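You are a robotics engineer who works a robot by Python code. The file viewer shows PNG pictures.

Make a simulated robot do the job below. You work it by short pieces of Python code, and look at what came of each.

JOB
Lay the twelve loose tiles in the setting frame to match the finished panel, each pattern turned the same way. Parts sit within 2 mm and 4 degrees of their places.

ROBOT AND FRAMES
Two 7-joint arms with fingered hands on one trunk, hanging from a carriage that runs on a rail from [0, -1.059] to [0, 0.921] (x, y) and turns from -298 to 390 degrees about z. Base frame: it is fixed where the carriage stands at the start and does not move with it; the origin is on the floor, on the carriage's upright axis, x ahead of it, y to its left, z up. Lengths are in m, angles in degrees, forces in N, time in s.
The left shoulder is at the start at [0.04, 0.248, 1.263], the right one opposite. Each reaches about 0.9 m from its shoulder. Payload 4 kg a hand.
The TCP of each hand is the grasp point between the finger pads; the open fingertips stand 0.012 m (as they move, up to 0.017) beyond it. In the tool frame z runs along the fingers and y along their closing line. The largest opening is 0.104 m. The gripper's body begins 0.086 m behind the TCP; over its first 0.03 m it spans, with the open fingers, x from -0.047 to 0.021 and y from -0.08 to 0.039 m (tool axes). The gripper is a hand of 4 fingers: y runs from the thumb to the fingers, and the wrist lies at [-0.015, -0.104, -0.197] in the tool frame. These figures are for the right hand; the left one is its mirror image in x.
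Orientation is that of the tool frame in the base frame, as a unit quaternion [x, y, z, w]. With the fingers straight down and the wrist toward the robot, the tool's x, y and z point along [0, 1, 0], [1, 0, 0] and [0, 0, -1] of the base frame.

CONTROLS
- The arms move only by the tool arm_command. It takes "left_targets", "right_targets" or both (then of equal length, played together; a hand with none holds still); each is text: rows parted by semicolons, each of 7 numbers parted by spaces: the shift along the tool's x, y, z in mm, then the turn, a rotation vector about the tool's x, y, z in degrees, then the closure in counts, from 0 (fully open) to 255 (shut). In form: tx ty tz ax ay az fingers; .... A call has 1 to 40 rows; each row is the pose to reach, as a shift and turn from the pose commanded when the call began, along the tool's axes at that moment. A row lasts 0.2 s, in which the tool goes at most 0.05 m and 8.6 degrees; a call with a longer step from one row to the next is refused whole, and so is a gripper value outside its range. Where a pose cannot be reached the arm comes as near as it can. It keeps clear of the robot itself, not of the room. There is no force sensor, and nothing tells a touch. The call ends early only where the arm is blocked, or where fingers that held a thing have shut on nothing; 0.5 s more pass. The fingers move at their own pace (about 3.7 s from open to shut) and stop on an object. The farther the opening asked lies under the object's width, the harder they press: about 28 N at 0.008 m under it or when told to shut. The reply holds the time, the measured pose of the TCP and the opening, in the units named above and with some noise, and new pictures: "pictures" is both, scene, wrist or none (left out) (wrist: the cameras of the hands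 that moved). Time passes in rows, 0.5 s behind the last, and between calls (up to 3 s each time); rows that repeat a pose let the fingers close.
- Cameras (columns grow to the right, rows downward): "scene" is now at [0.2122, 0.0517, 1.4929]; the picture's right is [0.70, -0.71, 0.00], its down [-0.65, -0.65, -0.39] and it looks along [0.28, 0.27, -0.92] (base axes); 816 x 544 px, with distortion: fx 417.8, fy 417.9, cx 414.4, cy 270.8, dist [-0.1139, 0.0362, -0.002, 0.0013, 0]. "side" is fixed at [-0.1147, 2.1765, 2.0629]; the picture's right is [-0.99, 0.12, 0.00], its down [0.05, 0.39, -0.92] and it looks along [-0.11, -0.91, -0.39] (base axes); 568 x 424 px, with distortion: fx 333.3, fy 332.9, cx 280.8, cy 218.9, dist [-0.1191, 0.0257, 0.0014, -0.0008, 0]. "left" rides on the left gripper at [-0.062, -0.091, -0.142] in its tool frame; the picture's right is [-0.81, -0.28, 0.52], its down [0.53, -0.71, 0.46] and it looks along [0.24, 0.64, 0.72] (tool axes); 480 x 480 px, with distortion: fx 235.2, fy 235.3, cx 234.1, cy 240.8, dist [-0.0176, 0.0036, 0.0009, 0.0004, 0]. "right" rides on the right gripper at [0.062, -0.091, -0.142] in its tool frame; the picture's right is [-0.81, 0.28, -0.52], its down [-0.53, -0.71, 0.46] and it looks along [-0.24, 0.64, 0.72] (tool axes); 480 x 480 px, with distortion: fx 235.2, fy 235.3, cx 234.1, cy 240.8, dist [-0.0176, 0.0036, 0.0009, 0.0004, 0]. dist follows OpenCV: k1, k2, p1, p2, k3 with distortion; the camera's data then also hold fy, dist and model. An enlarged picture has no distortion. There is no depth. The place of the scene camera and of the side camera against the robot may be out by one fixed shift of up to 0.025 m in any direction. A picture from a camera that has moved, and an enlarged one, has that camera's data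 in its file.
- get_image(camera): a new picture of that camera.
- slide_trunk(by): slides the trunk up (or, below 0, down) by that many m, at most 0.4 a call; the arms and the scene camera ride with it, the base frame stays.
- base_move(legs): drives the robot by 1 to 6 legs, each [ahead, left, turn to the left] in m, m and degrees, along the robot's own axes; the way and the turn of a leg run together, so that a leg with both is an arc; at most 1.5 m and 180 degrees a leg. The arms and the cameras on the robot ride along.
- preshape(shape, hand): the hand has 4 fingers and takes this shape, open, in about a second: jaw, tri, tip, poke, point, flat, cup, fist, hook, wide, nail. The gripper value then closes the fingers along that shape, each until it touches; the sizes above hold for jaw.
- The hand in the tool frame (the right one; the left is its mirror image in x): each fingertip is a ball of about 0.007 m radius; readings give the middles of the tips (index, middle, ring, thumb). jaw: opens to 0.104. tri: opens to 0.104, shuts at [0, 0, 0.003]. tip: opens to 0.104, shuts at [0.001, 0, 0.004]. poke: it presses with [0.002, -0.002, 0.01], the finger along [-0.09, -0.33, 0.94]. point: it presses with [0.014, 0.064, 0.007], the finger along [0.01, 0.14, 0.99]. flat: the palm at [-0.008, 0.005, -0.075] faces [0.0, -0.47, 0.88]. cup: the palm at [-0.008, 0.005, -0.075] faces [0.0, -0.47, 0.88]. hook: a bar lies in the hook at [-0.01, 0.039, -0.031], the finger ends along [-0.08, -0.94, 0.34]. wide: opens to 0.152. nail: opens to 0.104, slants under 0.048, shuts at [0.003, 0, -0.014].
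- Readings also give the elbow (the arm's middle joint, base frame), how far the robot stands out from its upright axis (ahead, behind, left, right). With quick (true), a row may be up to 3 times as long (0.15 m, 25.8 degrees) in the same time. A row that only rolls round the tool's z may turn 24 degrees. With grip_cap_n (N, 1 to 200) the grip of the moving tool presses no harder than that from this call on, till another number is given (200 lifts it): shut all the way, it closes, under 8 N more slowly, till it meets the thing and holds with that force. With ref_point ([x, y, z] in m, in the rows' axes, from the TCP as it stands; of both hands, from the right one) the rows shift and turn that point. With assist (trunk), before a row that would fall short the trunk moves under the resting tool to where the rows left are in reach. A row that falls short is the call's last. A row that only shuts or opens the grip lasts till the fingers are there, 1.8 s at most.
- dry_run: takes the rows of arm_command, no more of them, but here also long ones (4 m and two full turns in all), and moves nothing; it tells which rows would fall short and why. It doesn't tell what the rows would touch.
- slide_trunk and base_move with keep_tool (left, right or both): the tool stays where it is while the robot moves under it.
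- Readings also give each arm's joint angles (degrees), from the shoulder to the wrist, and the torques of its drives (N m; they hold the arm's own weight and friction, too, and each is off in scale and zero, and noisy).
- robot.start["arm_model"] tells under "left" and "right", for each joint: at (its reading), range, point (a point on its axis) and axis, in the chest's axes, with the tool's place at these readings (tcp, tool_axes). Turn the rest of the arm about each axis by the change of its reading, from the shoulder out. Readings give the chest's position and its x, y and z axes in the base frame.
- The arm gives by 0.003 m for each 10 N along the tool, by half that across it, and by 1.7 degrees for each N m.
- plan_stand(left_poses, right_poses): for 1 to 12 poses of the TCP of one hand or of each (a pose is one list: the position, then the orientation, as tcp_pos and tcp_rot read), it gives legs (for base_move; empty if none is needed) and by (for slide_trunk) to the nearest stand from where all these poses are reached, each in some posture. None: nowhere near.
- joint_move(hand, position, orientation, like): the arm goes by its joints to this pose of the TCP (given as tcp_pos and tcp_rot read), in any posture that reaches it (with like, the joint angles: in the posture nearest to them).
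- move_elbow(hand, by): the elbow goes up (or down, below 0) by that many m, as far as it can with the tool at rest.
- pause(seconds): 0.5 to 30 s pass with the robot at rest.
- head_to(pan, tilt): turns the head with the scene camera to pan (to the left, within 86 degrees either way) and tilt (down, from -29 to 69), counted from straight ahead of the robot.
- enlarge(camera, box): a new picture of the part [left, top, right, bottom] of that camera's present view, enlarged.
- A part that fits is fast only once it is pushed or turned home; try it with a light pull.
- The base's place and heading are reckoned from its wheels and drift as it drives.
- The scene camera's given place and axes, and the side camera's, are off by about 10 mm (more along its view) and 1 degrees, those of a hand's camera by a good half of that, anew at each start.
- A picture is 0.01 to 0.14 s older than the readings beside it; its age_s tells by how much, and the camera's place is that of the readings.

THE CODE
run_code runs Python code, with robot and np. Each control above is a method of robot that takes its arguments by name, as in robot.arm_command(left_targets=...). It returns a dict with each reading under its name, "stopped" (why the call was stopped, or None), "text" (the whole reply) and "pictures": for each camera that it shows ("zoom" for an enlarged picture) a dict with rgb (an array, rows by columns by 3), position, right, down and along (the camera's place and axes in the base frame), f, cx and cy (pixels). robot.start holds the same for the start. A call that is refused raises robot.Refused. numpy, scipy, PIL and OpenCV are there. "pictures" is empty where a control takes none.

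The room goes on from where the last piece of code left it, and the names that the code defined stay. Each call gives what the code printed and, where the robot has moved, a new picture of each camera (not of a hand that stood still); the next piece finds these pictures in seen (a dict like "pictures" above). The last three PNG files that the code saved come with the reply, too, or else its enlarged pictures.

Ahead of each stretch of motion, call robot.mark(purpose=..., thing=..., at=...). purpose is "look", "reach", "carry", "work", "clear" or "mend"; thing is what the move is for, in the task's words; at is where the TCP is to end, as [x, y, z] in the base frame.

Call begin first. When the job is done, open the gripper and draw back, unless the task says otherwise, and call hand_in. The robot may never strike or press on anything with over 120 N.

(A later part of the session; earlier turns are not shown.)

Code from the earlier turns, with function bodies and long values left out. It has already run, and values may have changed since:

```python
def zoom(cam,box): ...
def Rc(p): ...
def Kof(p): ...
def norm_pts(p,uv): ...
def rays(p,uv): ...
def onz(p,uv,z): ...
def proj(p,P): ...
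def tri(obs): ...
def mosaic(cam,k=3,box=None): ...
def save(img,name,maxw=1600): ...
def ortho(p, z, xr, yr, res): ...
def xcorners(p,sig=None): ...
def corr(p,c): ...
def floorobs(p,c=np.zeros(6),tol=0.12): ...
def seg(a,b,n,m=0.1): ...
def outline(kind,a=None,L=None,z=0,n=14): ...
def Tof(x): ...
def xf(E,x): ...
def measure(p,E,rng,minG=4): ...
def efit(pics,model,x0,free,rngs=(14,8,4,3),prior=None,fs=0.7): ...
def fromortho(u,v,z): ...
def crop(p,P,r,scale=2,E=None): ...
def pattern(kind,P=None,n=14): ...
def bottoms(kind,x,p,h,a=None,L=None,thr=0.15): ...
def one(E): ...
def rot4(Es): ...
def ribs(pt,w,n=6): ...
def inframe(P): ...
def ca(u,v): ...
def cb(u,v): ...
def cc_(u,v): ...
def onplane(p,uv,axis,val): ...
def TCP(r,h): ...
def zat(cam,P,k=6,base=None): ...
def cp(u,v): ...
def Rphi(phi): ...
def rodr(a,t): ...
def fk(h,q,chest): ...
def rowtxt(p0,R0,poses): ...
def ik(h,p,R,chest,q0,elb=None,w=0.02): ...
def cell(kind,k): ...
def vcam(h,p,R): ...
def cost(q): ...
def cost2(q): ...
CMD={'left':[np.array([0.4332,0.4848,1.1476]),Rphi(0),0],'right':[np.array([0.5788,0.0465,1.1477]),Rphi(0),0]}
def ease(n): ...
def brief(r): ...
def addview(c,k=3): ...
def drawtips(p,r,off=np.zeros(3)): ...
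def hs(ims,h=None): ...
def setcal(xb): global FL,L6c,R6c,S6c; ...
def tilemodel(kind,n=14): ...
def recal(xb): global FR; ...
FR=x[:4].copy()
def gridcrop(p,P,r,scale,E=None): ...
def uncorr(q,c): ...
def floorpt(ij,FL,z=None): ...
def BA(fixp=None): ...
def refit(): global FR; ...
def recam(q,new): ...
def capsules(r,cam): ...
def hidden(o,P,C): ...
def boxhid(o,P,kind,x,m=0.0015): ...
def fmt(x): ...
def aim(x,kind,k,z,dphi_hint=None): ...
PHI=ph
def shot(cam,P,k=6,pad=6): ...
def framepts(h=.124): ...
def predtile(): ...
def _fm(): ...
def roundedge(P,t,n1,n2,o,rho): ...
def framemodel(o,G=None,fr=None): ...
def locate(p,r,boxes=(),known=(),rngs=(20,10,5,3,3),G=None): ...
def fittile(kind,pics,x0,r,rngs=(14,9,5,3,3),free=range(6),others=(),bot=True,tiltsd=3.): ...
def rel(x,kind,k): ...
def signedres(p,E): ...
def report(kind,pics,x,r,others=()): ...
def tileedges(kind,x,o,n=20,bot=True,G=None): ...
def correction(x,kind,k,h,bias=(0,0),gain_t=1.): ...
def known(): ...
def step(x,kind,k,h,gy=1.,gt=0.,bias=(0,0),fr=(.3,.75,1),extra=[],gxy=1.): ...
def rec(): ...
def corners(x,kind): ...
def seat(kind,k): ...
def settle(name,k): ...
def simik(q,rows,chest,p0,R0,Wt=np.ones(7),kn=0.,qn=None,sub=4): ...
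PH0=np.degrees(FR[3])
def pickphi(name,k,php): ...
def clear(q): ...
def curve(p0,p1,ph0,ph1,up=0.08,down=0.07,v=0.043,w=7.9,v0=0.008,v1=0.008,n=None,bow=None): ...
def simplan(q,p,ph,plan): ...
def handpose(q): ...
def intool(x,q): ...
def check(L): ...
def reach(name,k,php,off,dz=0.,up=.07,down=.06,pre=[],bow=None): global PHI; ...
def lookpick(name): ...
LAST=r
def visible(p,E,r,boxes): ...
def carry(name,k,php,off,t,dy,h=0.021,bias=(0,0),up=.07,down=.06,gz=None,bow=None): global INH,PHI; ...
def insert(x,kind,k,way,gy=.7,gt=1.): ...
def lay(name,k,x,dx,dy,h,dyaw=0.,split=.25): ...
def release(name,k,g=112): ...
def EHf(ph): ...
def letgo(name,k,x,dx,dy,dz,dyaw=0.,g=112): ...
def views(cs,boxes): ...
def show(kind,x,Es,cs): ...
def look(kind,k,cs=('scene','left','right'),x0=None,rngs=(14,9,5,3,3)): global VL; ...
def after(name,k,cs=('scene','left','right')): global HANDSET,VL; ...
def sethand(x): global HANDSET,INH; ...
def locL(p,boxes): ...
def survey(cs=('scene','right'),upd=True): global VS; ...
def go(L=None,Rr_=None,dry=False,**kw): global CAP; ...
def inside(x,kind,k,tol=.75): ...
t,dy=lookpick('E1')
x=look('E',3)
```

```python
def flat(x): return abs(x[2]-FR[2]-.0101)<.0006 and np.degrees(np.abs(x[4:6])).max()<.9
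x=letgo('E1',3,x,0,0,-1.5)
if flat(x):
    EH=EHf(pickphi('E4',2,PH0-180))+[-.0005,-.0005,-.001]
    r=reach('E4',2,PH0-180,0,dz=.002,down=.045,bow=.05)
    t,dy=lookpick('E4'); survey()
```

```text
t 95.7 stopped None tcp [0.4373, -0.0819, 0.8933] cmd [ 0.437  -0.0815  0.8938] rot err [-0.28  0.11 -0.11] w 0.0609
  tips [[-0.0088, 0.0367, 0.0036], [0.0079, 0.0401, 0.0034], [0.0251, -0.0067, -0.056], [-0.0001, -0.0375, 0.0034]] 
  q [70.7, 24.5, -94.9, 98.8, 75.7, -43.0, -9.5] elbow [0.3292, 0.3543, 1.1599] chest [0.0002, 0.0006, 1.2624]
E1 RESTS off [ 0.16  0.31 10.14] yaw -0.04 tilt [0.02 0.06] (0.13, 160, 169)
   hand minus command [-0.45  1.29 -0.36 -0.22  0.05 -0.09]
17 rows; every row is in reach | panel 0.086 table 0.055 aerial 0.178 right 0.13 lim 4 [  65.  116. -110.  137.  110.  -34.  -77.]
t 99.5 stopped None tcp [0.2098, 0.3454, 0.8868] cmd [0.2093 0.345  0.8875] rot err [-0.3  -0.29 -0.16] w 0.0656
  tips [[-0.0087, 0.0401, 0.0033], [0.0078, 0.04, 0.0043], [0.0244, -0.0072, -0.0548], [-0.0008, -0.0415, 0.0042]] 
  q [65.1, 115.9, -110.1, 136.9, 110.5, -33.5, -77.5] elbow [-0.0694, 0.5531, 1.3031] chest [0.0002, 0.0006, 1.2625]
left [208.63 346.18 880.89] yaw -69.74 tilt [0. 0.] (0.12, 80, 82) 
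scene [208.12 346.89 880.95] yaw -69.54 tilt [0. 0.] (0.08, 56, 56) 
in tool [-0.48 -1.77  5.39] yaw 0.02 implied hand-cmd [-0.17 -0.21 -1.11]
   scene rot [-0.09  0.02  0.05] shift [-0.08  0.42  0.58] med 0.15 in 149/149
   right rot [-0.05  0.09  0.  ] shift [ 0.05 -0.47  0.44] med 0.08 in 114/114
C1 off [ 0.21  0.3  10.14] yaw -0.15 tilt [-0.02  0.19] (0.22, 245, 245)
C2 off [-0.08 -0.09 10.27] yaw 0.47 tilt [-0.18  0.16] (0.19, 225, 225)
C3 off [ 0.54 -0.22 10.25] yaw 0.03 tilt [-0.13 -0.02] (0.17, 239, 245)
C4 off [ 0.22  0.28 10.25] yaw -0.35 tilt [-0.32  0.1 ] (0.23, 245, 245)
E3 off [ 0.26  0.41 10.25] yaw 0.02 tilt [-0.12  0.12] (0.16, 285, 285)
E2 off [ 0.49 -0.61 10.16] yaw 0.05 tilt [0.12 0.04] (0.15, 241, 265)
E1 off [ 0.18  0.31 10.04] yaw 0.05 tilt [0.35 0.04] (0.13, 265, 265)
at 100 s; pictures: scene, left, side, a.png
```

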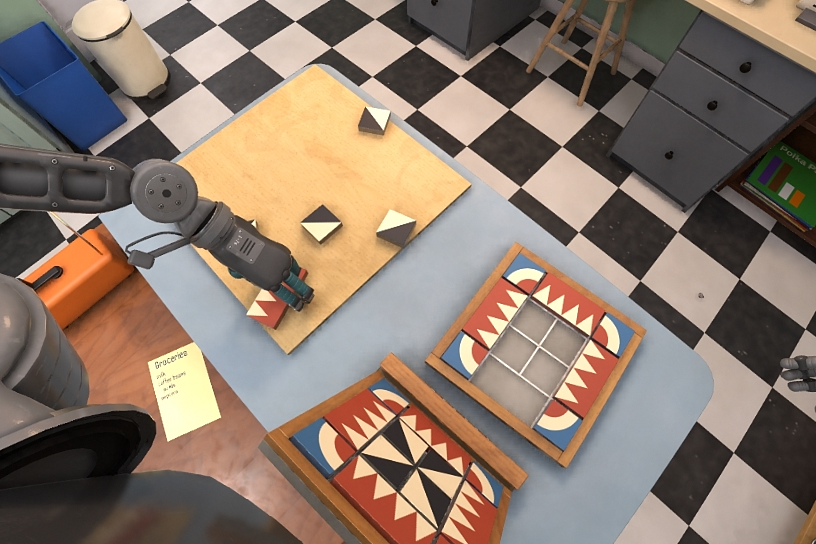

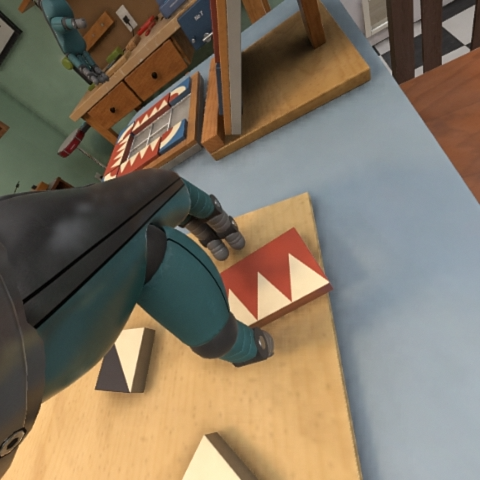

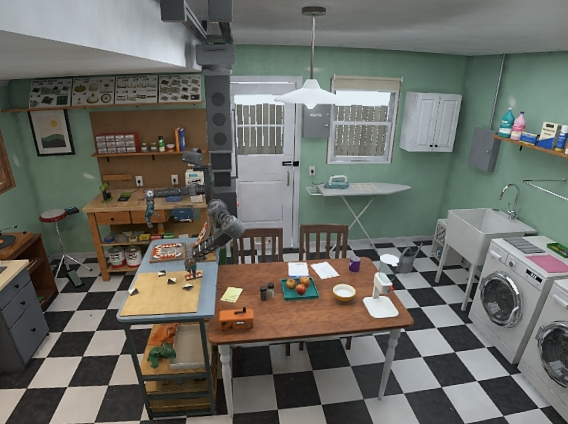

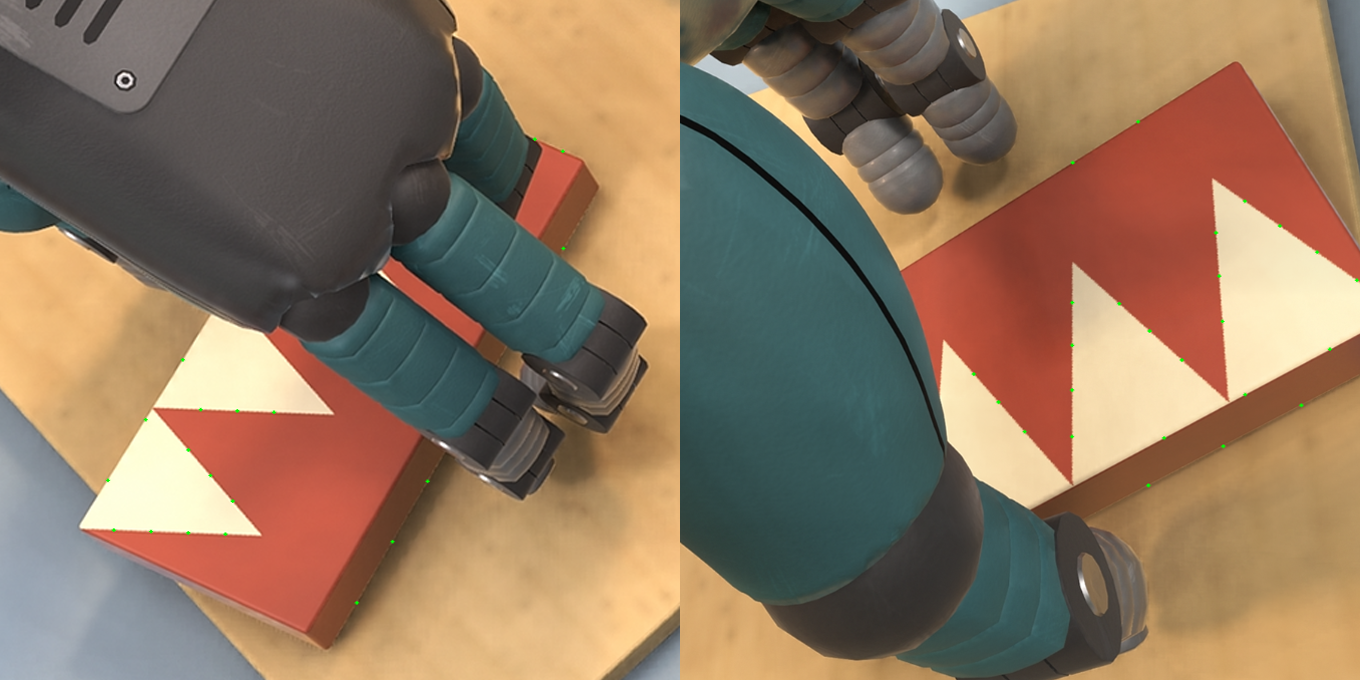

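```python
EH=np.array([.0013,.0028,.0002])
r=carry('E4',2,PH0-180,.0003,t,dy,h=.026,bias=(.0014,0),gz=.0037,bow=.07,up=.055)
x=look('E',2,rngs=(25,16,9,5,3,3))
```

```text
t 101.4 stopped None tcp [0.2086, 0.3447, 0.885] cmd [0.2085 0.3447 0.8858] rot err [-0.21 -0.15 -0.03] w 0.0435
  tips [[-0.0093, 0.0282, 0.0048], [0.0083, 0.0291, 0.0035], [0.0253, -0.0073, -0.0609], [0.0003, -0.0321, 0.003]] 
  q [65.0, 116.0, -110.3, 136.9, 110.4, -33.3, -77.7] elbow [-0.0694, 0.5531, 1.3031] chest [0.0002, 0.0006, 1.2624]
gripped [208.31 346.87 882.39] yaw -69.32 tilt [-0.03 -0.2 ] (0.14, 81, 81) in tool [ 0.73 -0.98  4.27]
18 rows; every row is in reach | panel 0.056 table 0.062 aerial 0.183 right 0.17 lim 5 [  74.   17.  -96.   92.  112.  -86. -102.]
t 105.5 stopped None tcp [0.3468, -0.0089, 0.9063] cmd [ 0.3466 -0.0089  0.9067] rot err [0.09 0.17 0.16] w 0.043
  tips [[-0.0093, 0.0282, 0.0048], [0.0082, 0.0282, 0.0041], [0.0247, -0.0046, -0.0655], [0.0003, -0.0321, 0.003]] 
  q [74.1, 17.3, -96.1, 91.7, 111.6, -86.4, -101.8] elbow [0.3466, 0.316, 1.1744] chest [0.0002, 0.0006, 1.2629]
   scene rot [-0.    0.05  0.02] shift [-1.39 -0.05  0.36] med 0.18 in 223/235
   left rot [ 0.03 -0.05  0.03] shift [-0.07  0.31 -0.22] med 0.33 in 231/239
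   right rot [-0.03  0.08  0.02] shift [-0.24 -0.58  0.23] med 0.19 in 476/478
   scene off [ 1.96 -0.65 25.9 ] yaw -0.32 tilt [-1.23  0.28] (0.11, 37, 37)
   left off [ 2.1  -0.71 25.79] yaw -0.15 tilt [-1.05  0.33] (0.12, 82, 82)
   right off [ 2.11 -0.68 25.9 ] yaw -0.13 tilt [-1.23  0.28] (0.14, 104, 110)
TILE off [ 2.12 -0.69 25.9 ] yaw -0.14 tilt [-1.23  0.28] (0.14, 212, 219) in tool [ 0.65 -1.14  4.42] 
   [[-53.83, 50.93, 10.66], [-54.07, -53.04, 12.9], [-103.83, 51.05, 10.9], [-104.07, -52.92, 13.14]]
   hand minus command [1.97 2.1  0.26 0.04 0.17 0.14]
at 105 s; pictures: scene, left, side, a.png
```

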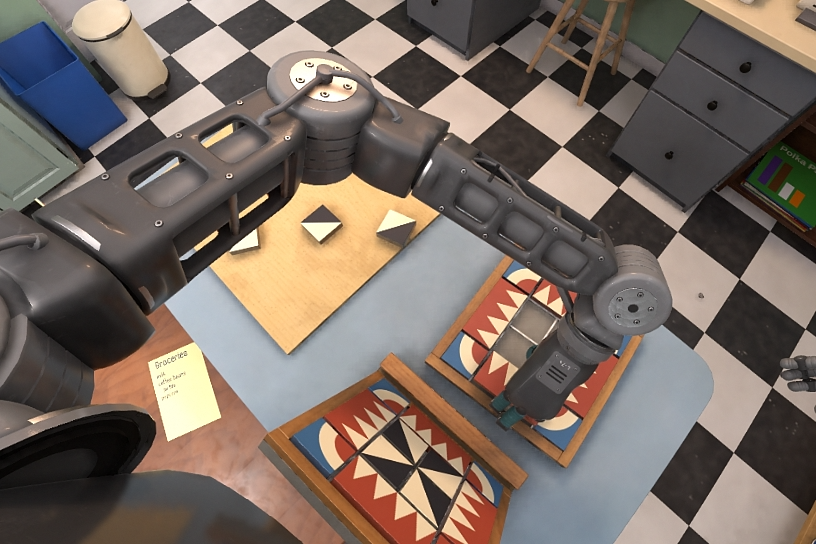

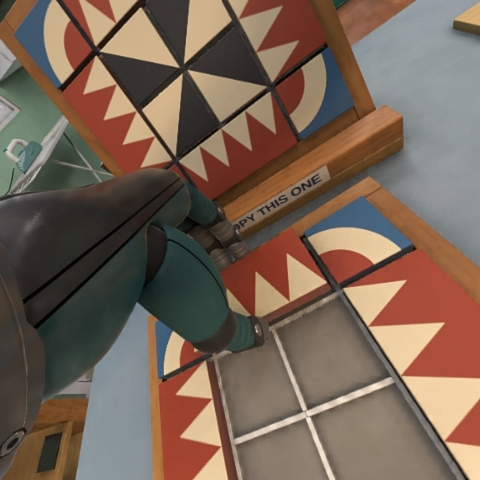

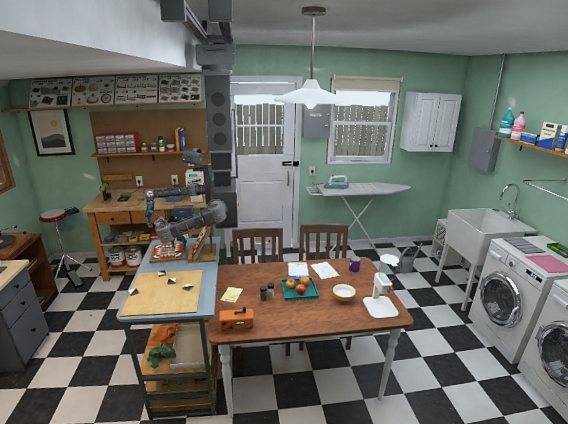

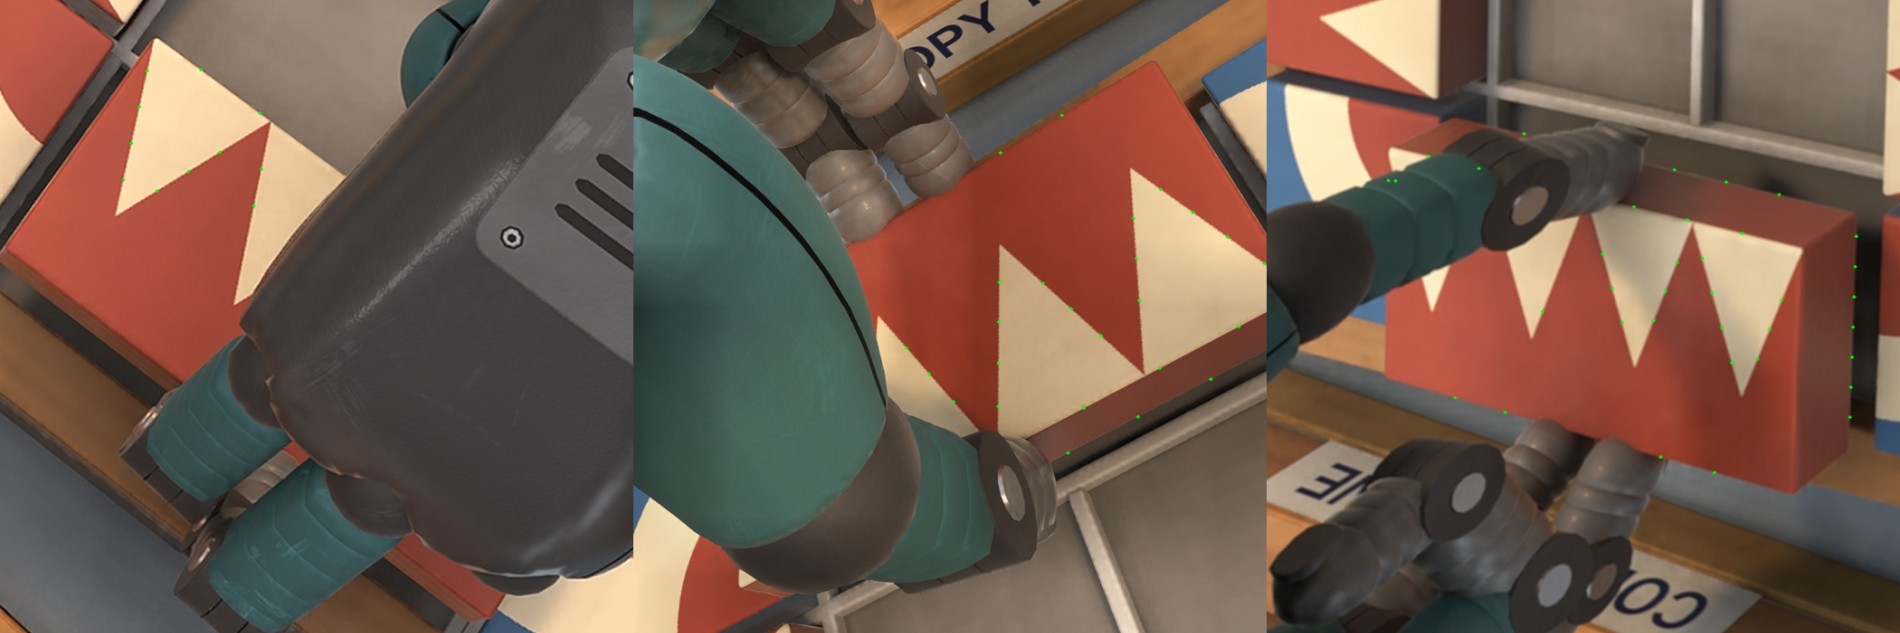

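```python
r=insert(x,'E',2,[(1.6,-.4,21.5),(1.1,-.4,17.2),(.25,-.4,15.2)],gy=.5)
x=look('E',2)
```

```text
t 106.4 stopped None tcp [0.3448, -0.009, 0.8954] cmd [ 0.3447 -0.0089  0.896 ] rot err [-0.25 -0.05  0.25] w 0.0432
  tips [[-0.0093, 0.0282, 0.0048], [0.0078, 0.0291, 0.0036], [0.0251, -0.0037, -0.0648], [0.0003, -0.0321, 0.003]] 
  q [73.4, 16.6, -96.9, 91.2, 110.3, -85.9, -101.3] elbow [0.3456, 0.3122, 1.1675] chest [0.0002, 0.0006, 1.2629]
   scene rot [0.01 0.03 0.02] shift [-1.31 -0.14  0.41] med 0.18 in 214/224
   left rot [ 0.1   0.   -0.01] shift [ 0.26 -0.11 -0.01] med 0.29 in 225/232
   right rot [-0.03  0.07  0.02] shift [-0.21 -0.51  0.14] med 0.19 in 473/474
   scene off [-0.36 -0.65 15.31] yaw -0.54 tilt [-1.06 -0.54] (0.13, 38, 38)
   left off [-0.27 -0.62 15.22] yaw -0.43 tilt [-0.87 -0.49] (0.07, 92, 92)
   right off [-0.25 -0.59 15.31] yaw -0.41 tilt [-1.06 -0.54] (0.1, 74, 76)
TILE off [-0.25 -0.62 15.31] yaw -0.40 tilt [-1.06 -0.54] (0.16, 195, 197) in tool [ 0.86 -1.13  4.22] 
   [[-55.75, 50.94, 0.59], [-56.49, -53.04, 2.51], [-105.75, 51.29, 0.11], [-106.49, -52.69, 2.03]]
   hand minus command [ 1.46  2.05  0.21 -0.21 -0.08  0.15]
at 106 s; pictures: scene, left, side, a.png
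```

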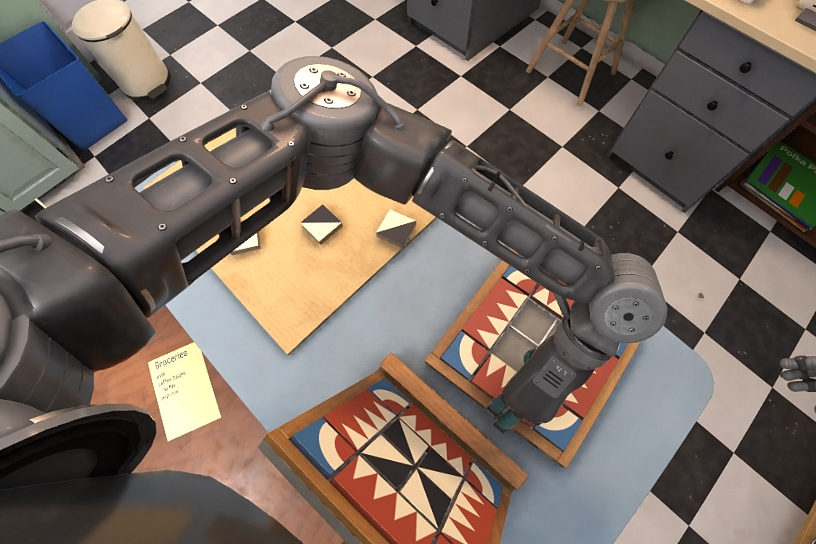

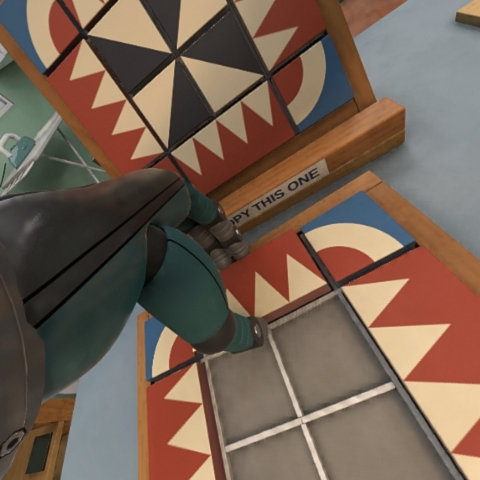

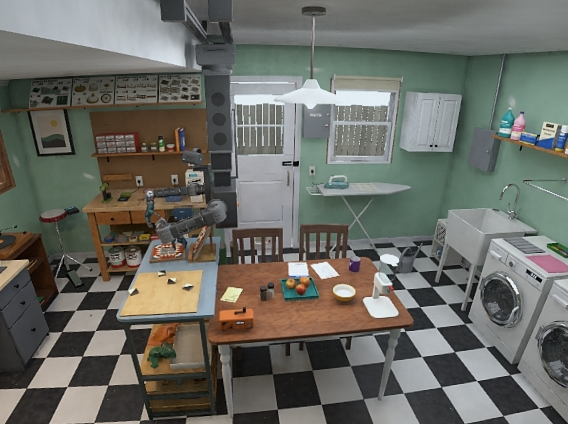

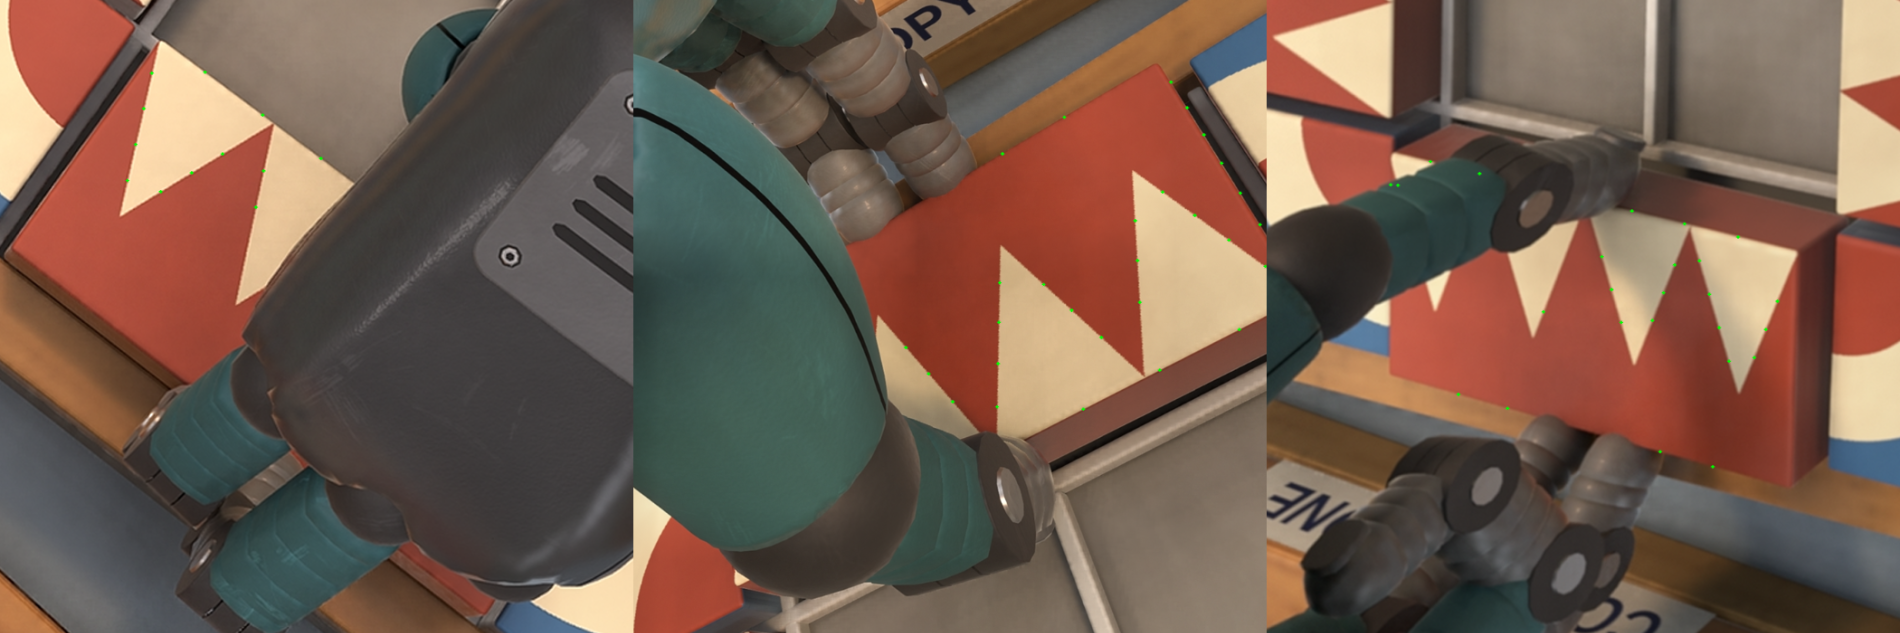

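```python
sethand(x); lay('E4',2,x,.3,.85,13.4,dyaw=.2,split=.1)
x=look('E',2)
if inside(x,'E',2,.7): x=release('E4',2)
```

```text
t 106.9 stopped None tcp [0.345, -0.0084, 0.8939] cmd [ 0.3449 -0.0081  0.8941] rot err [-0.25 -0.05  0.05] w 0.0432
  tips [[-0.0093, 0.0282, 0.0048], [0.008, 0.0284, 0.0041], [0.0251, -0.0037, -0.0648], [0.0003, -0.0321, 0.003]] 
  q [73.2, 16.8, -97.0, 91.3, 110.2, -85.9, -101.4] elbow [0.3446, 0.3134, 1.1663] chest [0.0002, 0.0006, 1.2629]
   scene rot [0.   0.05 0.02] shift [-1.33 -0.14  0.38] med 0.19 in 219/225
   left rot [ 0.07 -0.03  0.04] shift [0.24 0.27 0.03] med 0.33 in 232/234
   right rot [-0.03  0.08  0.02] shift [-0.17 -0.6   0.24] med 0.20 in 471/473
   scene off [-0.26  0.84 13.55] yaw -0.52 tilt [-0.24 -0.5 ] (0.13, 40, 40)
   left off [-0.21  0.81 13.45] yaw -0.44 tilt [-0.09 -0.52] (0.07, 71, 72)
   right off [-0.22  0.84 13.55] yaw -0.41 tilt [-0.24 -0.5 ] (0.11, 70, 74)
TILE off [-0.2   0.83 13.55] yaw -0.43 tilt [-0.24 -0.5 ] (0.12, 171, 176) in tool [ 0.93 -1.18  4.18] 
   [[-55.68, 52.58, -0.45], [-56.47, -51.42, -0.02], [-105.68, 52.96, -0.89], [-106.47, -51.04, -0.46]]
   hand minus command [ 1.09  2.7   0.32 -0.23 -0.06 -0.04]
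at 107 s; pictures: scene, side, a.png
```

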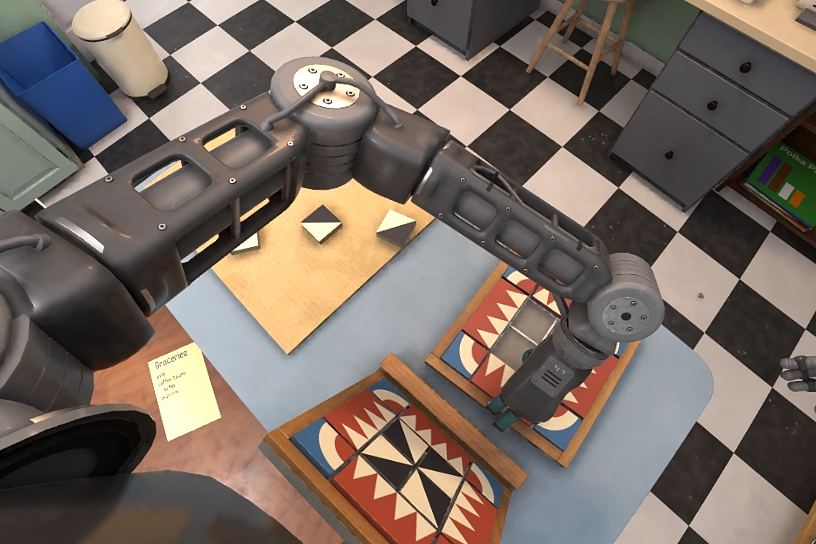

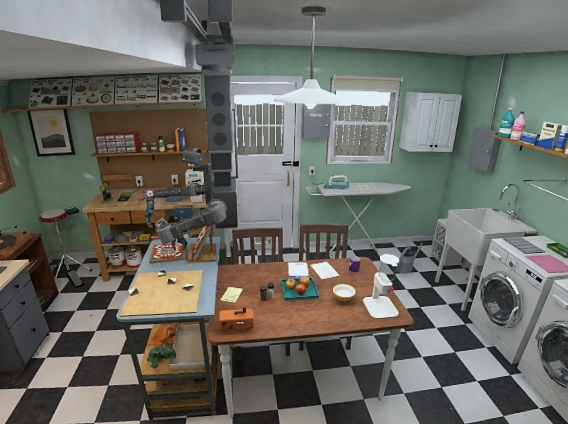

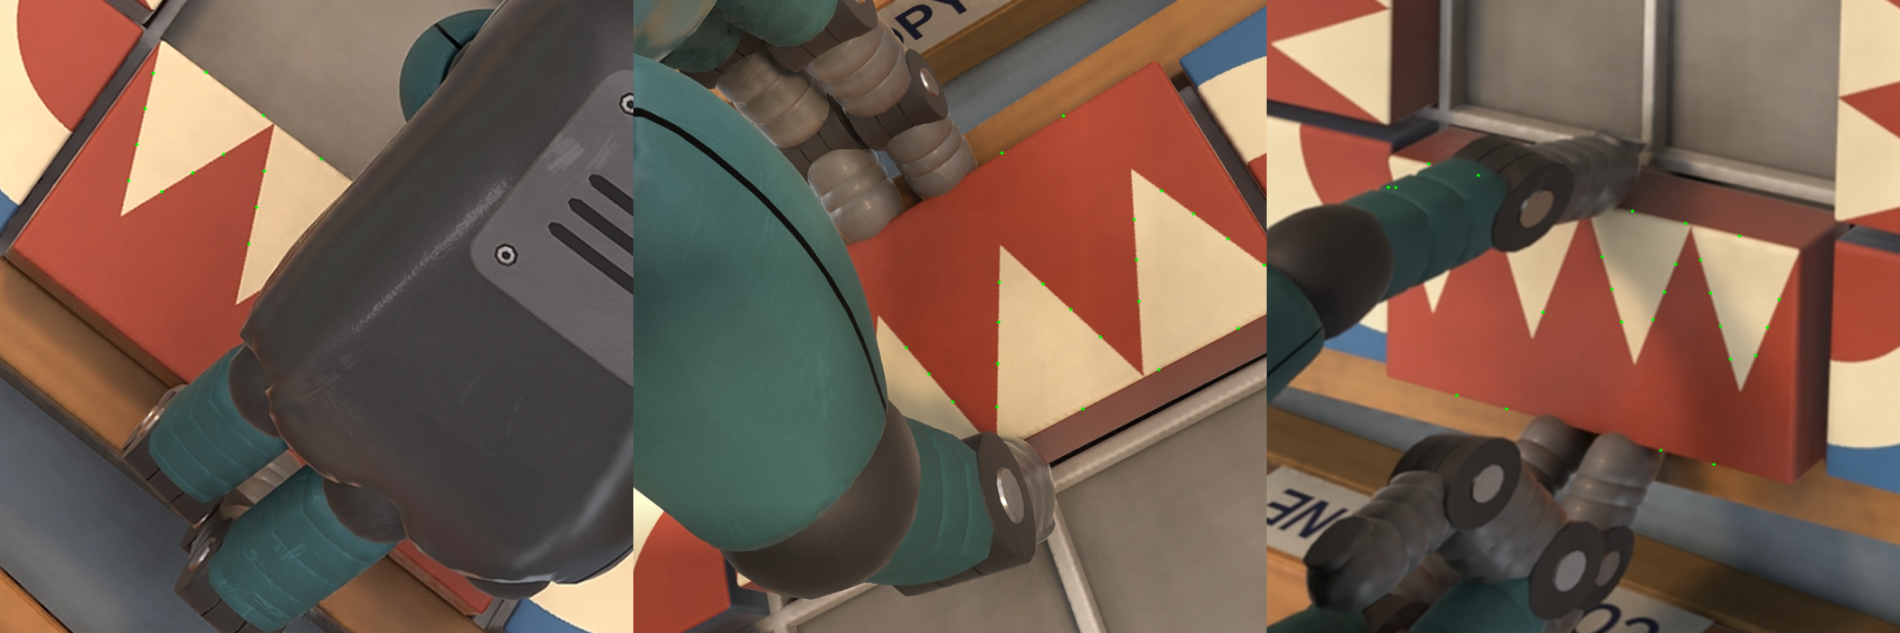

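```python
x=letgo('E4',2,x,.1,-.45,-.3,dyaw=.1)
```

```text
t 108.4 stopped None tcp [0.3451, -0.0083, 0.893] cmd [ 0.345  -0.0085  0.8938] rot err [-0.18  0.04 -0.05] w 0.0606
  tips [[-0.0084, 0.0375, 0.0044], [0.0086, 0.0379, 0.003], [0.0255, -0.0067, -0.0562], [0.001, -0.0375, 0.0033]] 
  q [73.2, 16.6, -97.0, 90.9, 110.3, -86.0, -101.6] elbow [0.3447, 0.3119, 1.1678] chest [0.0004, 0.0007, 1.2629]
E4 RESTS off [ 0.52  0.55 10.15] yaw -0.06 tilt [ 0.1  -0.11] (0.11, 179, 179)
   hand minus command [ 1.97  2.43  0.22 -0.23  0.02 -0.18]
at 108 s; pictures: scene, left, side, a.png
```

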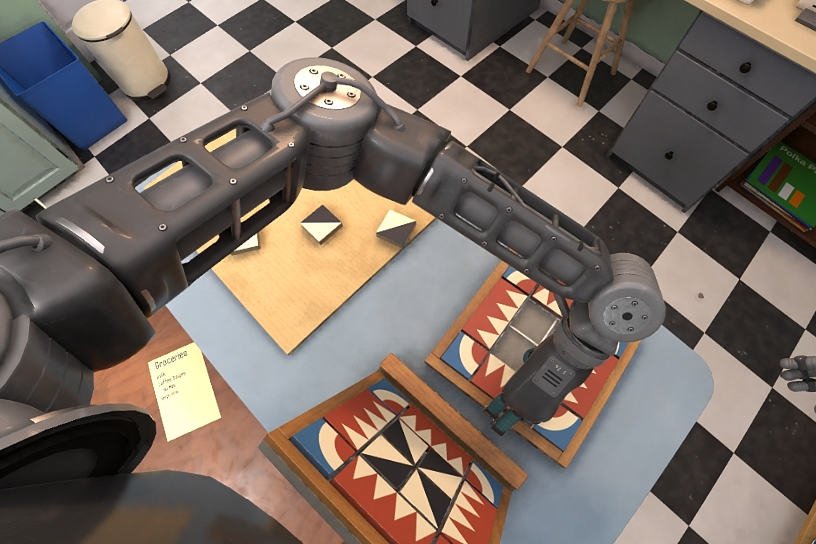

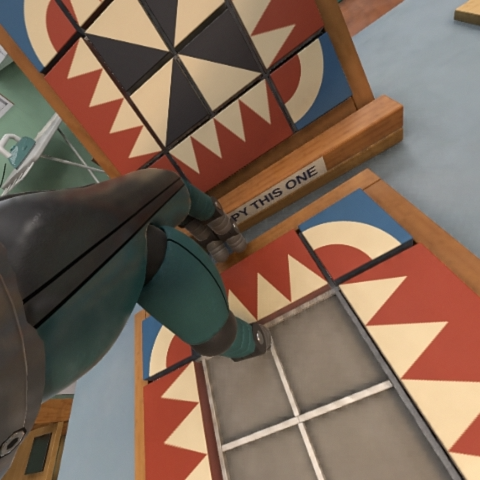

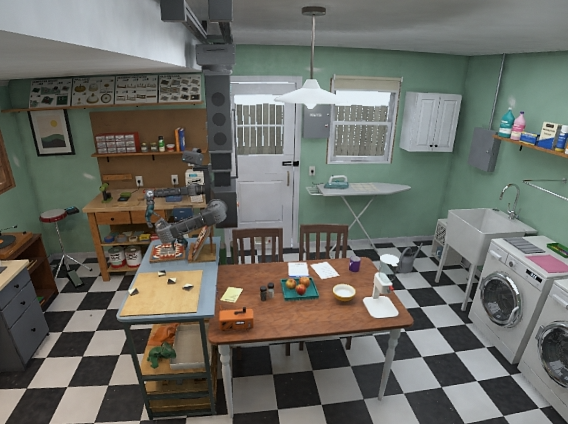

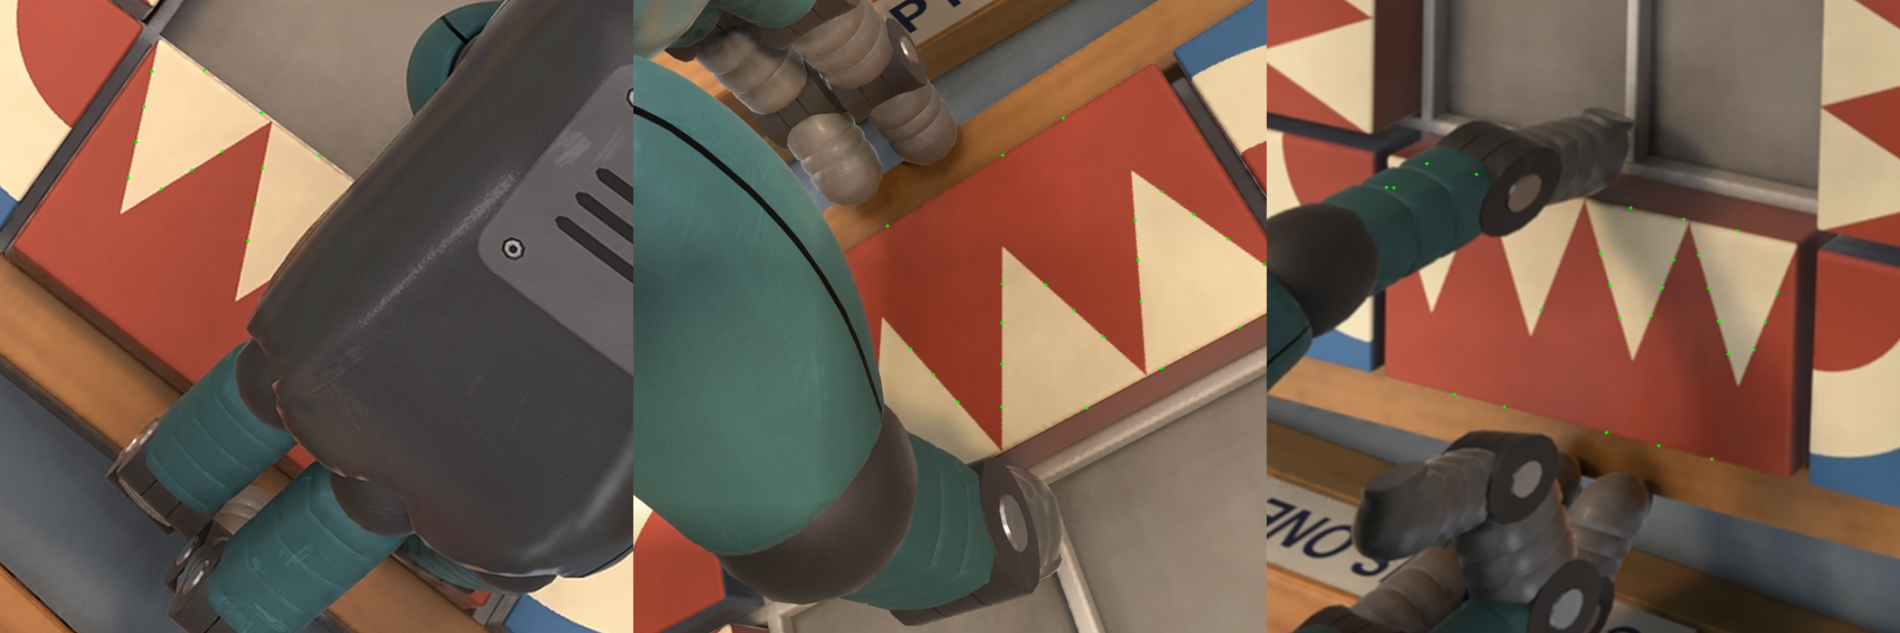

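```python
GY=-0.0008; GZ=.0046
simplan(np.array(LAST['left_joint angles']),CMD['left'][0],PHI,[('M2',1,PH0-90,0),('M1',0,PH0-90,0),('M3',2,PH0-180,0),('M4',3,PH0-90,0)])
EH=EHf(pickphi('M2',1,PH0-90))+[0,0,-.0005]
r=reach('M2',1,PH0-90,0,dz=.002)
t,dy=lookpick('M2'); survey()
```

```text
M2 pick    -72 18 bow 0.00 [ 68.  79. -95. 112. 108. -41. -57.] elb [0.12 0.56 1.23] pan 0.052 tab 0.052 aer 0.186 r 0.17 lim 29 j 6
M2 place   -84 12 bow 0.00 [ 71.  44. -97. 115.  77. -41. -14.] elb [0.28 0.45 1.18] pan 0.122 tab 0.060 aer 0.187 r 0.24 lim 22 j 4
M1 pick    -59 17 bow 0.00 [ 66.  67. -86.  64. 129. -57. -80.] elb [0.18 0.54 1.2 ] pan 0.126 tab 0.052 aer 0.200 r 0.24 lim 26 j 4
M1 place   -84 16 bow 0.00 [ 73.  41. -97. 105.  88. -41. -25.] elb [0.29 0.44 1.18] pan 0.140 tab 0.060 aer 0.204 r 0.23 lim 36 j 4
M3 pick    -90 14 bow 0.00 [ 68.  92. -98. 110. 123. -56. -93.] elb [0.05 0.57 1.25] pan 0.141 tab 0.052 aer 0.184 r 0.23 lim 23 j 4
M3 place  -174 16 bow 0.00 [  74.   10.  -96.   75.  112.  -90. -110.] elb [0.35 0.27 1.17] pan 0.100 tab 0.060 aer 0.186 r 0.14 lim 25 j 6
M4 pick    -31 23 bow 0.03 [  69.  126. -114.  128.  117.  -23.  -63.] elb [-0.12  0.53  1.31] pan 0.103 tab 0.052 aer 0.117 r 0.15 lim 11 j 4
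M4 place   -84 19 bow 0.09 [ 64.  32. -86. 100.  80. -49. -21.] elb [0.3  0.4  1.14] pan 0.129 tab 0.060 aer 0.122 r 0.18 lim 11 j 4
18 rows; every row is in reach | panel 0.052 table 0.055 aerial 0.186 right 0.17 lim 29 [ 68.  79. -94. 112. 108. -41. -56.]
t 112.5 stopped None tcp [0.4192, 0.2926, 0.8869] cmd [0.42   0.2922 0.8876] rot err [-0.13  0.1  -0.05] w 0.0675
  tips [[-0.0091, 0.0402, 0.004], [0.0088, 0.0414, 0.0054], [0.0251, -0.0059, -0.0559], [0.0004, -0.0408, 0.0029]] 
  q [69.2, 79.1, -96.1, 111.8, 109.0, -40.8, -56.7] elbow [0.124, 0.562, 1.2307] chest [0.0002, 0.0006, 1.2628]
left [417.83 293.67 882.32] yaw 108.09 tilt [0. 0.] (0.1, 72, 82) 
scene [418.89 295.12 880.95] yaw 108.18 tilt [0. 0.] (0.26, 89, 89) 
in tool [-1.17 -1.37  4.87] yaw 0.15 implied hand-cmd [ 0.81  0.91 -1.73]
   scene rot [-0.2   0.01  0.06] shift [0.95 1.09 0.84] med 0.22 in 131/131
   right rot [-0.04  0.08  0.  ] shift [ 0.05 -0.52  0.4 ] med 0.07 in 95/95
C1 off [ 0.21  0.33 10.19] yaw -0.13 tilt [-0.14  0.17] (0.19, 245, 245)
C2 off [-0.09 -0.13 10.3 ] yaw 0.50 tilt [-0.19  0.19] (0.22, 225, 225)
C3 off [ 0.68 -0.21 10.31] yaw 0.08 tilt [-0.17  0.11] (0.23, 243, 245)
C4 off [ 0.36  0.26 10.39] yaw -0.38 tilt [-0.19  0.06] (0.25, 245, 245)
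E3 off [ 0.29  0.36 10.31] yaw 0.03 tilt [-0.14  0.15] (0.16, 285, 285)
E2 off [ 0.53 -0.59 10.15] yaw 0.07 tilt [0.11 0.1 ] (0.15, 243, 265)
E1 off [ 0.26  0.32 10.2 ] yaw 0.06 tilt [0.07 0.06] (0.19, 252, 265)
E4 off [ 0.56  0.53 10.24] yaw 0.01 tilt [-0.03 -0.02] (0.27, 245, 265)
at 112 s; pictures: scene, left, side, a.png
```

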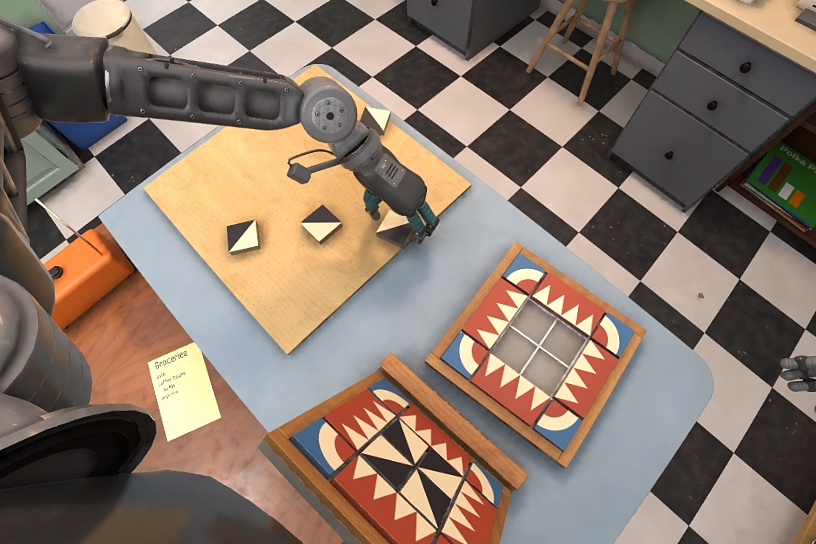

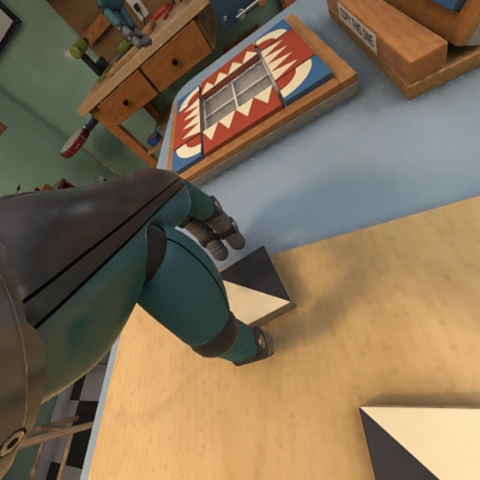

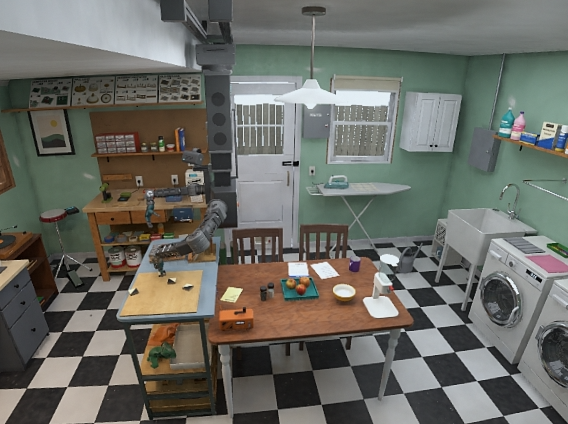

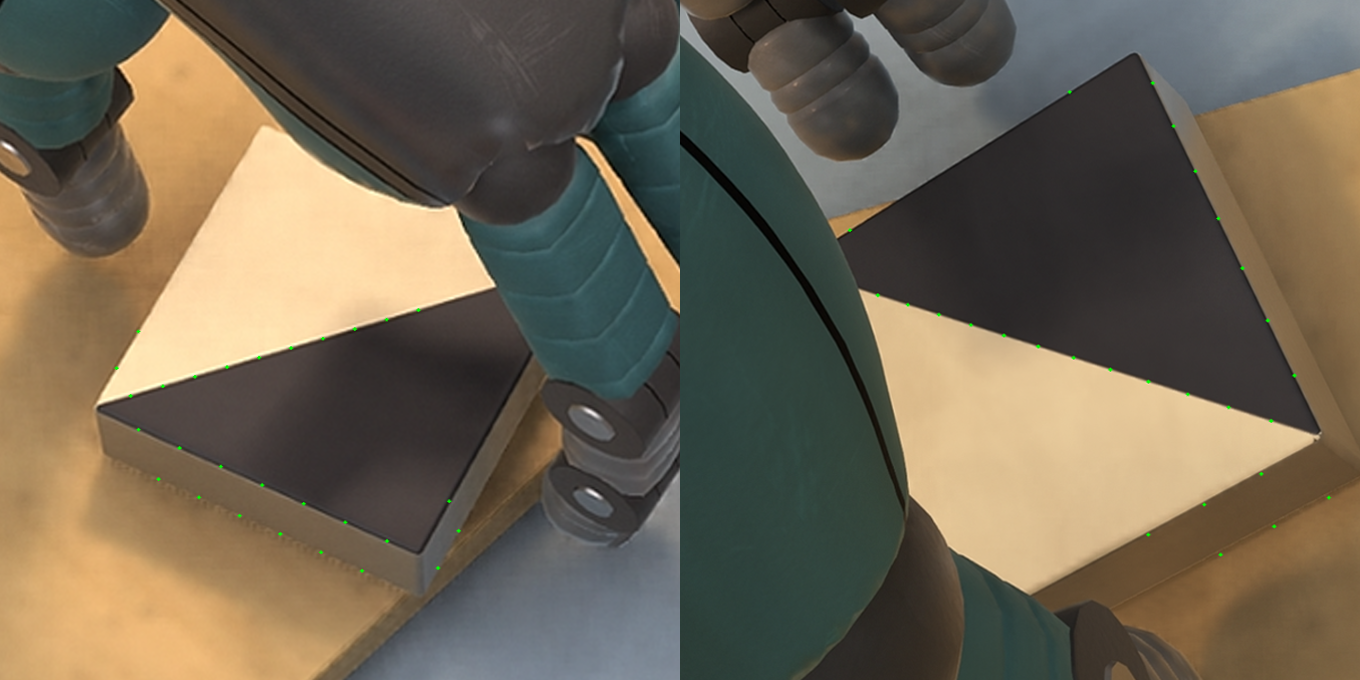

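```python
def alongview(t,dz): 
    v=t-vcam('left',np.zeros(3),np.eye(3))['position']; return t+v*dz/v[2]
t=alongview(t,.0009); print(t)
CAP=7; TILT=np.radians([0.2,-0.1,0]); EH=np.array([-.0003,.0009,.0002])
r=carry('M2',1,PH0-90,0,t,dy,h=.028,gz=.0045)
x=look('M',1,rngs=(25,16,9,5,3,3))
```

```text
[-0.0008 -0.0008  0.0058]
t 114.5 stopped None tcp [0.4186, 0.2922, 0.886] cmd [0.4192 0.2919 0.8863] rot err [-0.13  0.1  -0.05] w 0.0442
  tips [[-0.0086, 0.027, 0.0035], [0.009, 0.0266, 0.0043], [0.0247, -0.0065, -0.0602], [-0.0007, -0.0335, 0.0033]] 
  q [69.0, 79.0, -96.1, 111.9, 108.7, -40.6, -56.6] elbow [0.1227, 0.5598, 1.2285] chest [0.0002, 0.0006, 1.2628]
gripped [425.5  285.96 864.85] yaw 107.72 tilt [-2.23 -0.02] (0.06, 40, 41) in tool [ 3.53  8.3  20.13]
12 rows; every row is in reach | panel 0.130 table 0.062 aerial 0.188 right 0.24 lim 21 [ 73.  44. -98. 116.  79. -42. -13.]
t 117.4 stopped None tcp [0.3982, 0.0248, 0.9066] cmd [0.3986 0.0242 0.9084] rot err [ 0.09 -0.11 -0.07] w 0.0435
  tips [[-0.0086, 0.027, 0.0035], [0.009, 0.0266, 0.0043], [0.0245, -0.0045, -0.0656], [-0.0007, -0.0335, 0.0033]] 
  q [73.1, 44.2, -97.5, 116.0, 78.2, -41.9, -13.2] elbow [0.2836, 0.4518, 1.1827] chest [-0.0001, -0.0, 1.2635]
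   scene rot [-0.13  0.12  0.01] shift [-0.69  1.52  0.1 ] med 0.22 in 413/421
   left rot [ 0.13 -0.02  0.03] shift [0.04 0.58 0.07] med 0.28 in 343/367
   right rot [-0.07  0.05 -0.  ] shift [ 0.16 -0.4  -0.04] med 0.18 in 451/453
   scene off [-0.31  2.79 27.21] yaw -0.20 tilt [-0.22  0.75] (0.15, 76, 77)
   left off [-0.14  2.56 26.67] yaw -0.17 tilt [-1.13  0.54] (0.23, 75, 85)
   right off [-0.32  2.43 27.21] yaw -0.04 tilt [-0.22  0.75] (0.09, 65, 65)
TILE off [-0.29  2.73 27.21] yaw -0.24 tilt [-0.22  0.75] (0.33, 212, 218) in tool [ 0.24 -3.28  4.03] 
   [[-2.58, 4.57, 12.98], [-52.58, 4.78, 13.63], [-2.38, 54.57, 12.78], [-52.37, 54.78, 13.44]]
   hand minus command [-0.87  1.09 -0.45  0.07 -0.11 -0.08]
at 117 s; pictures: scene, left, side, a.png
```

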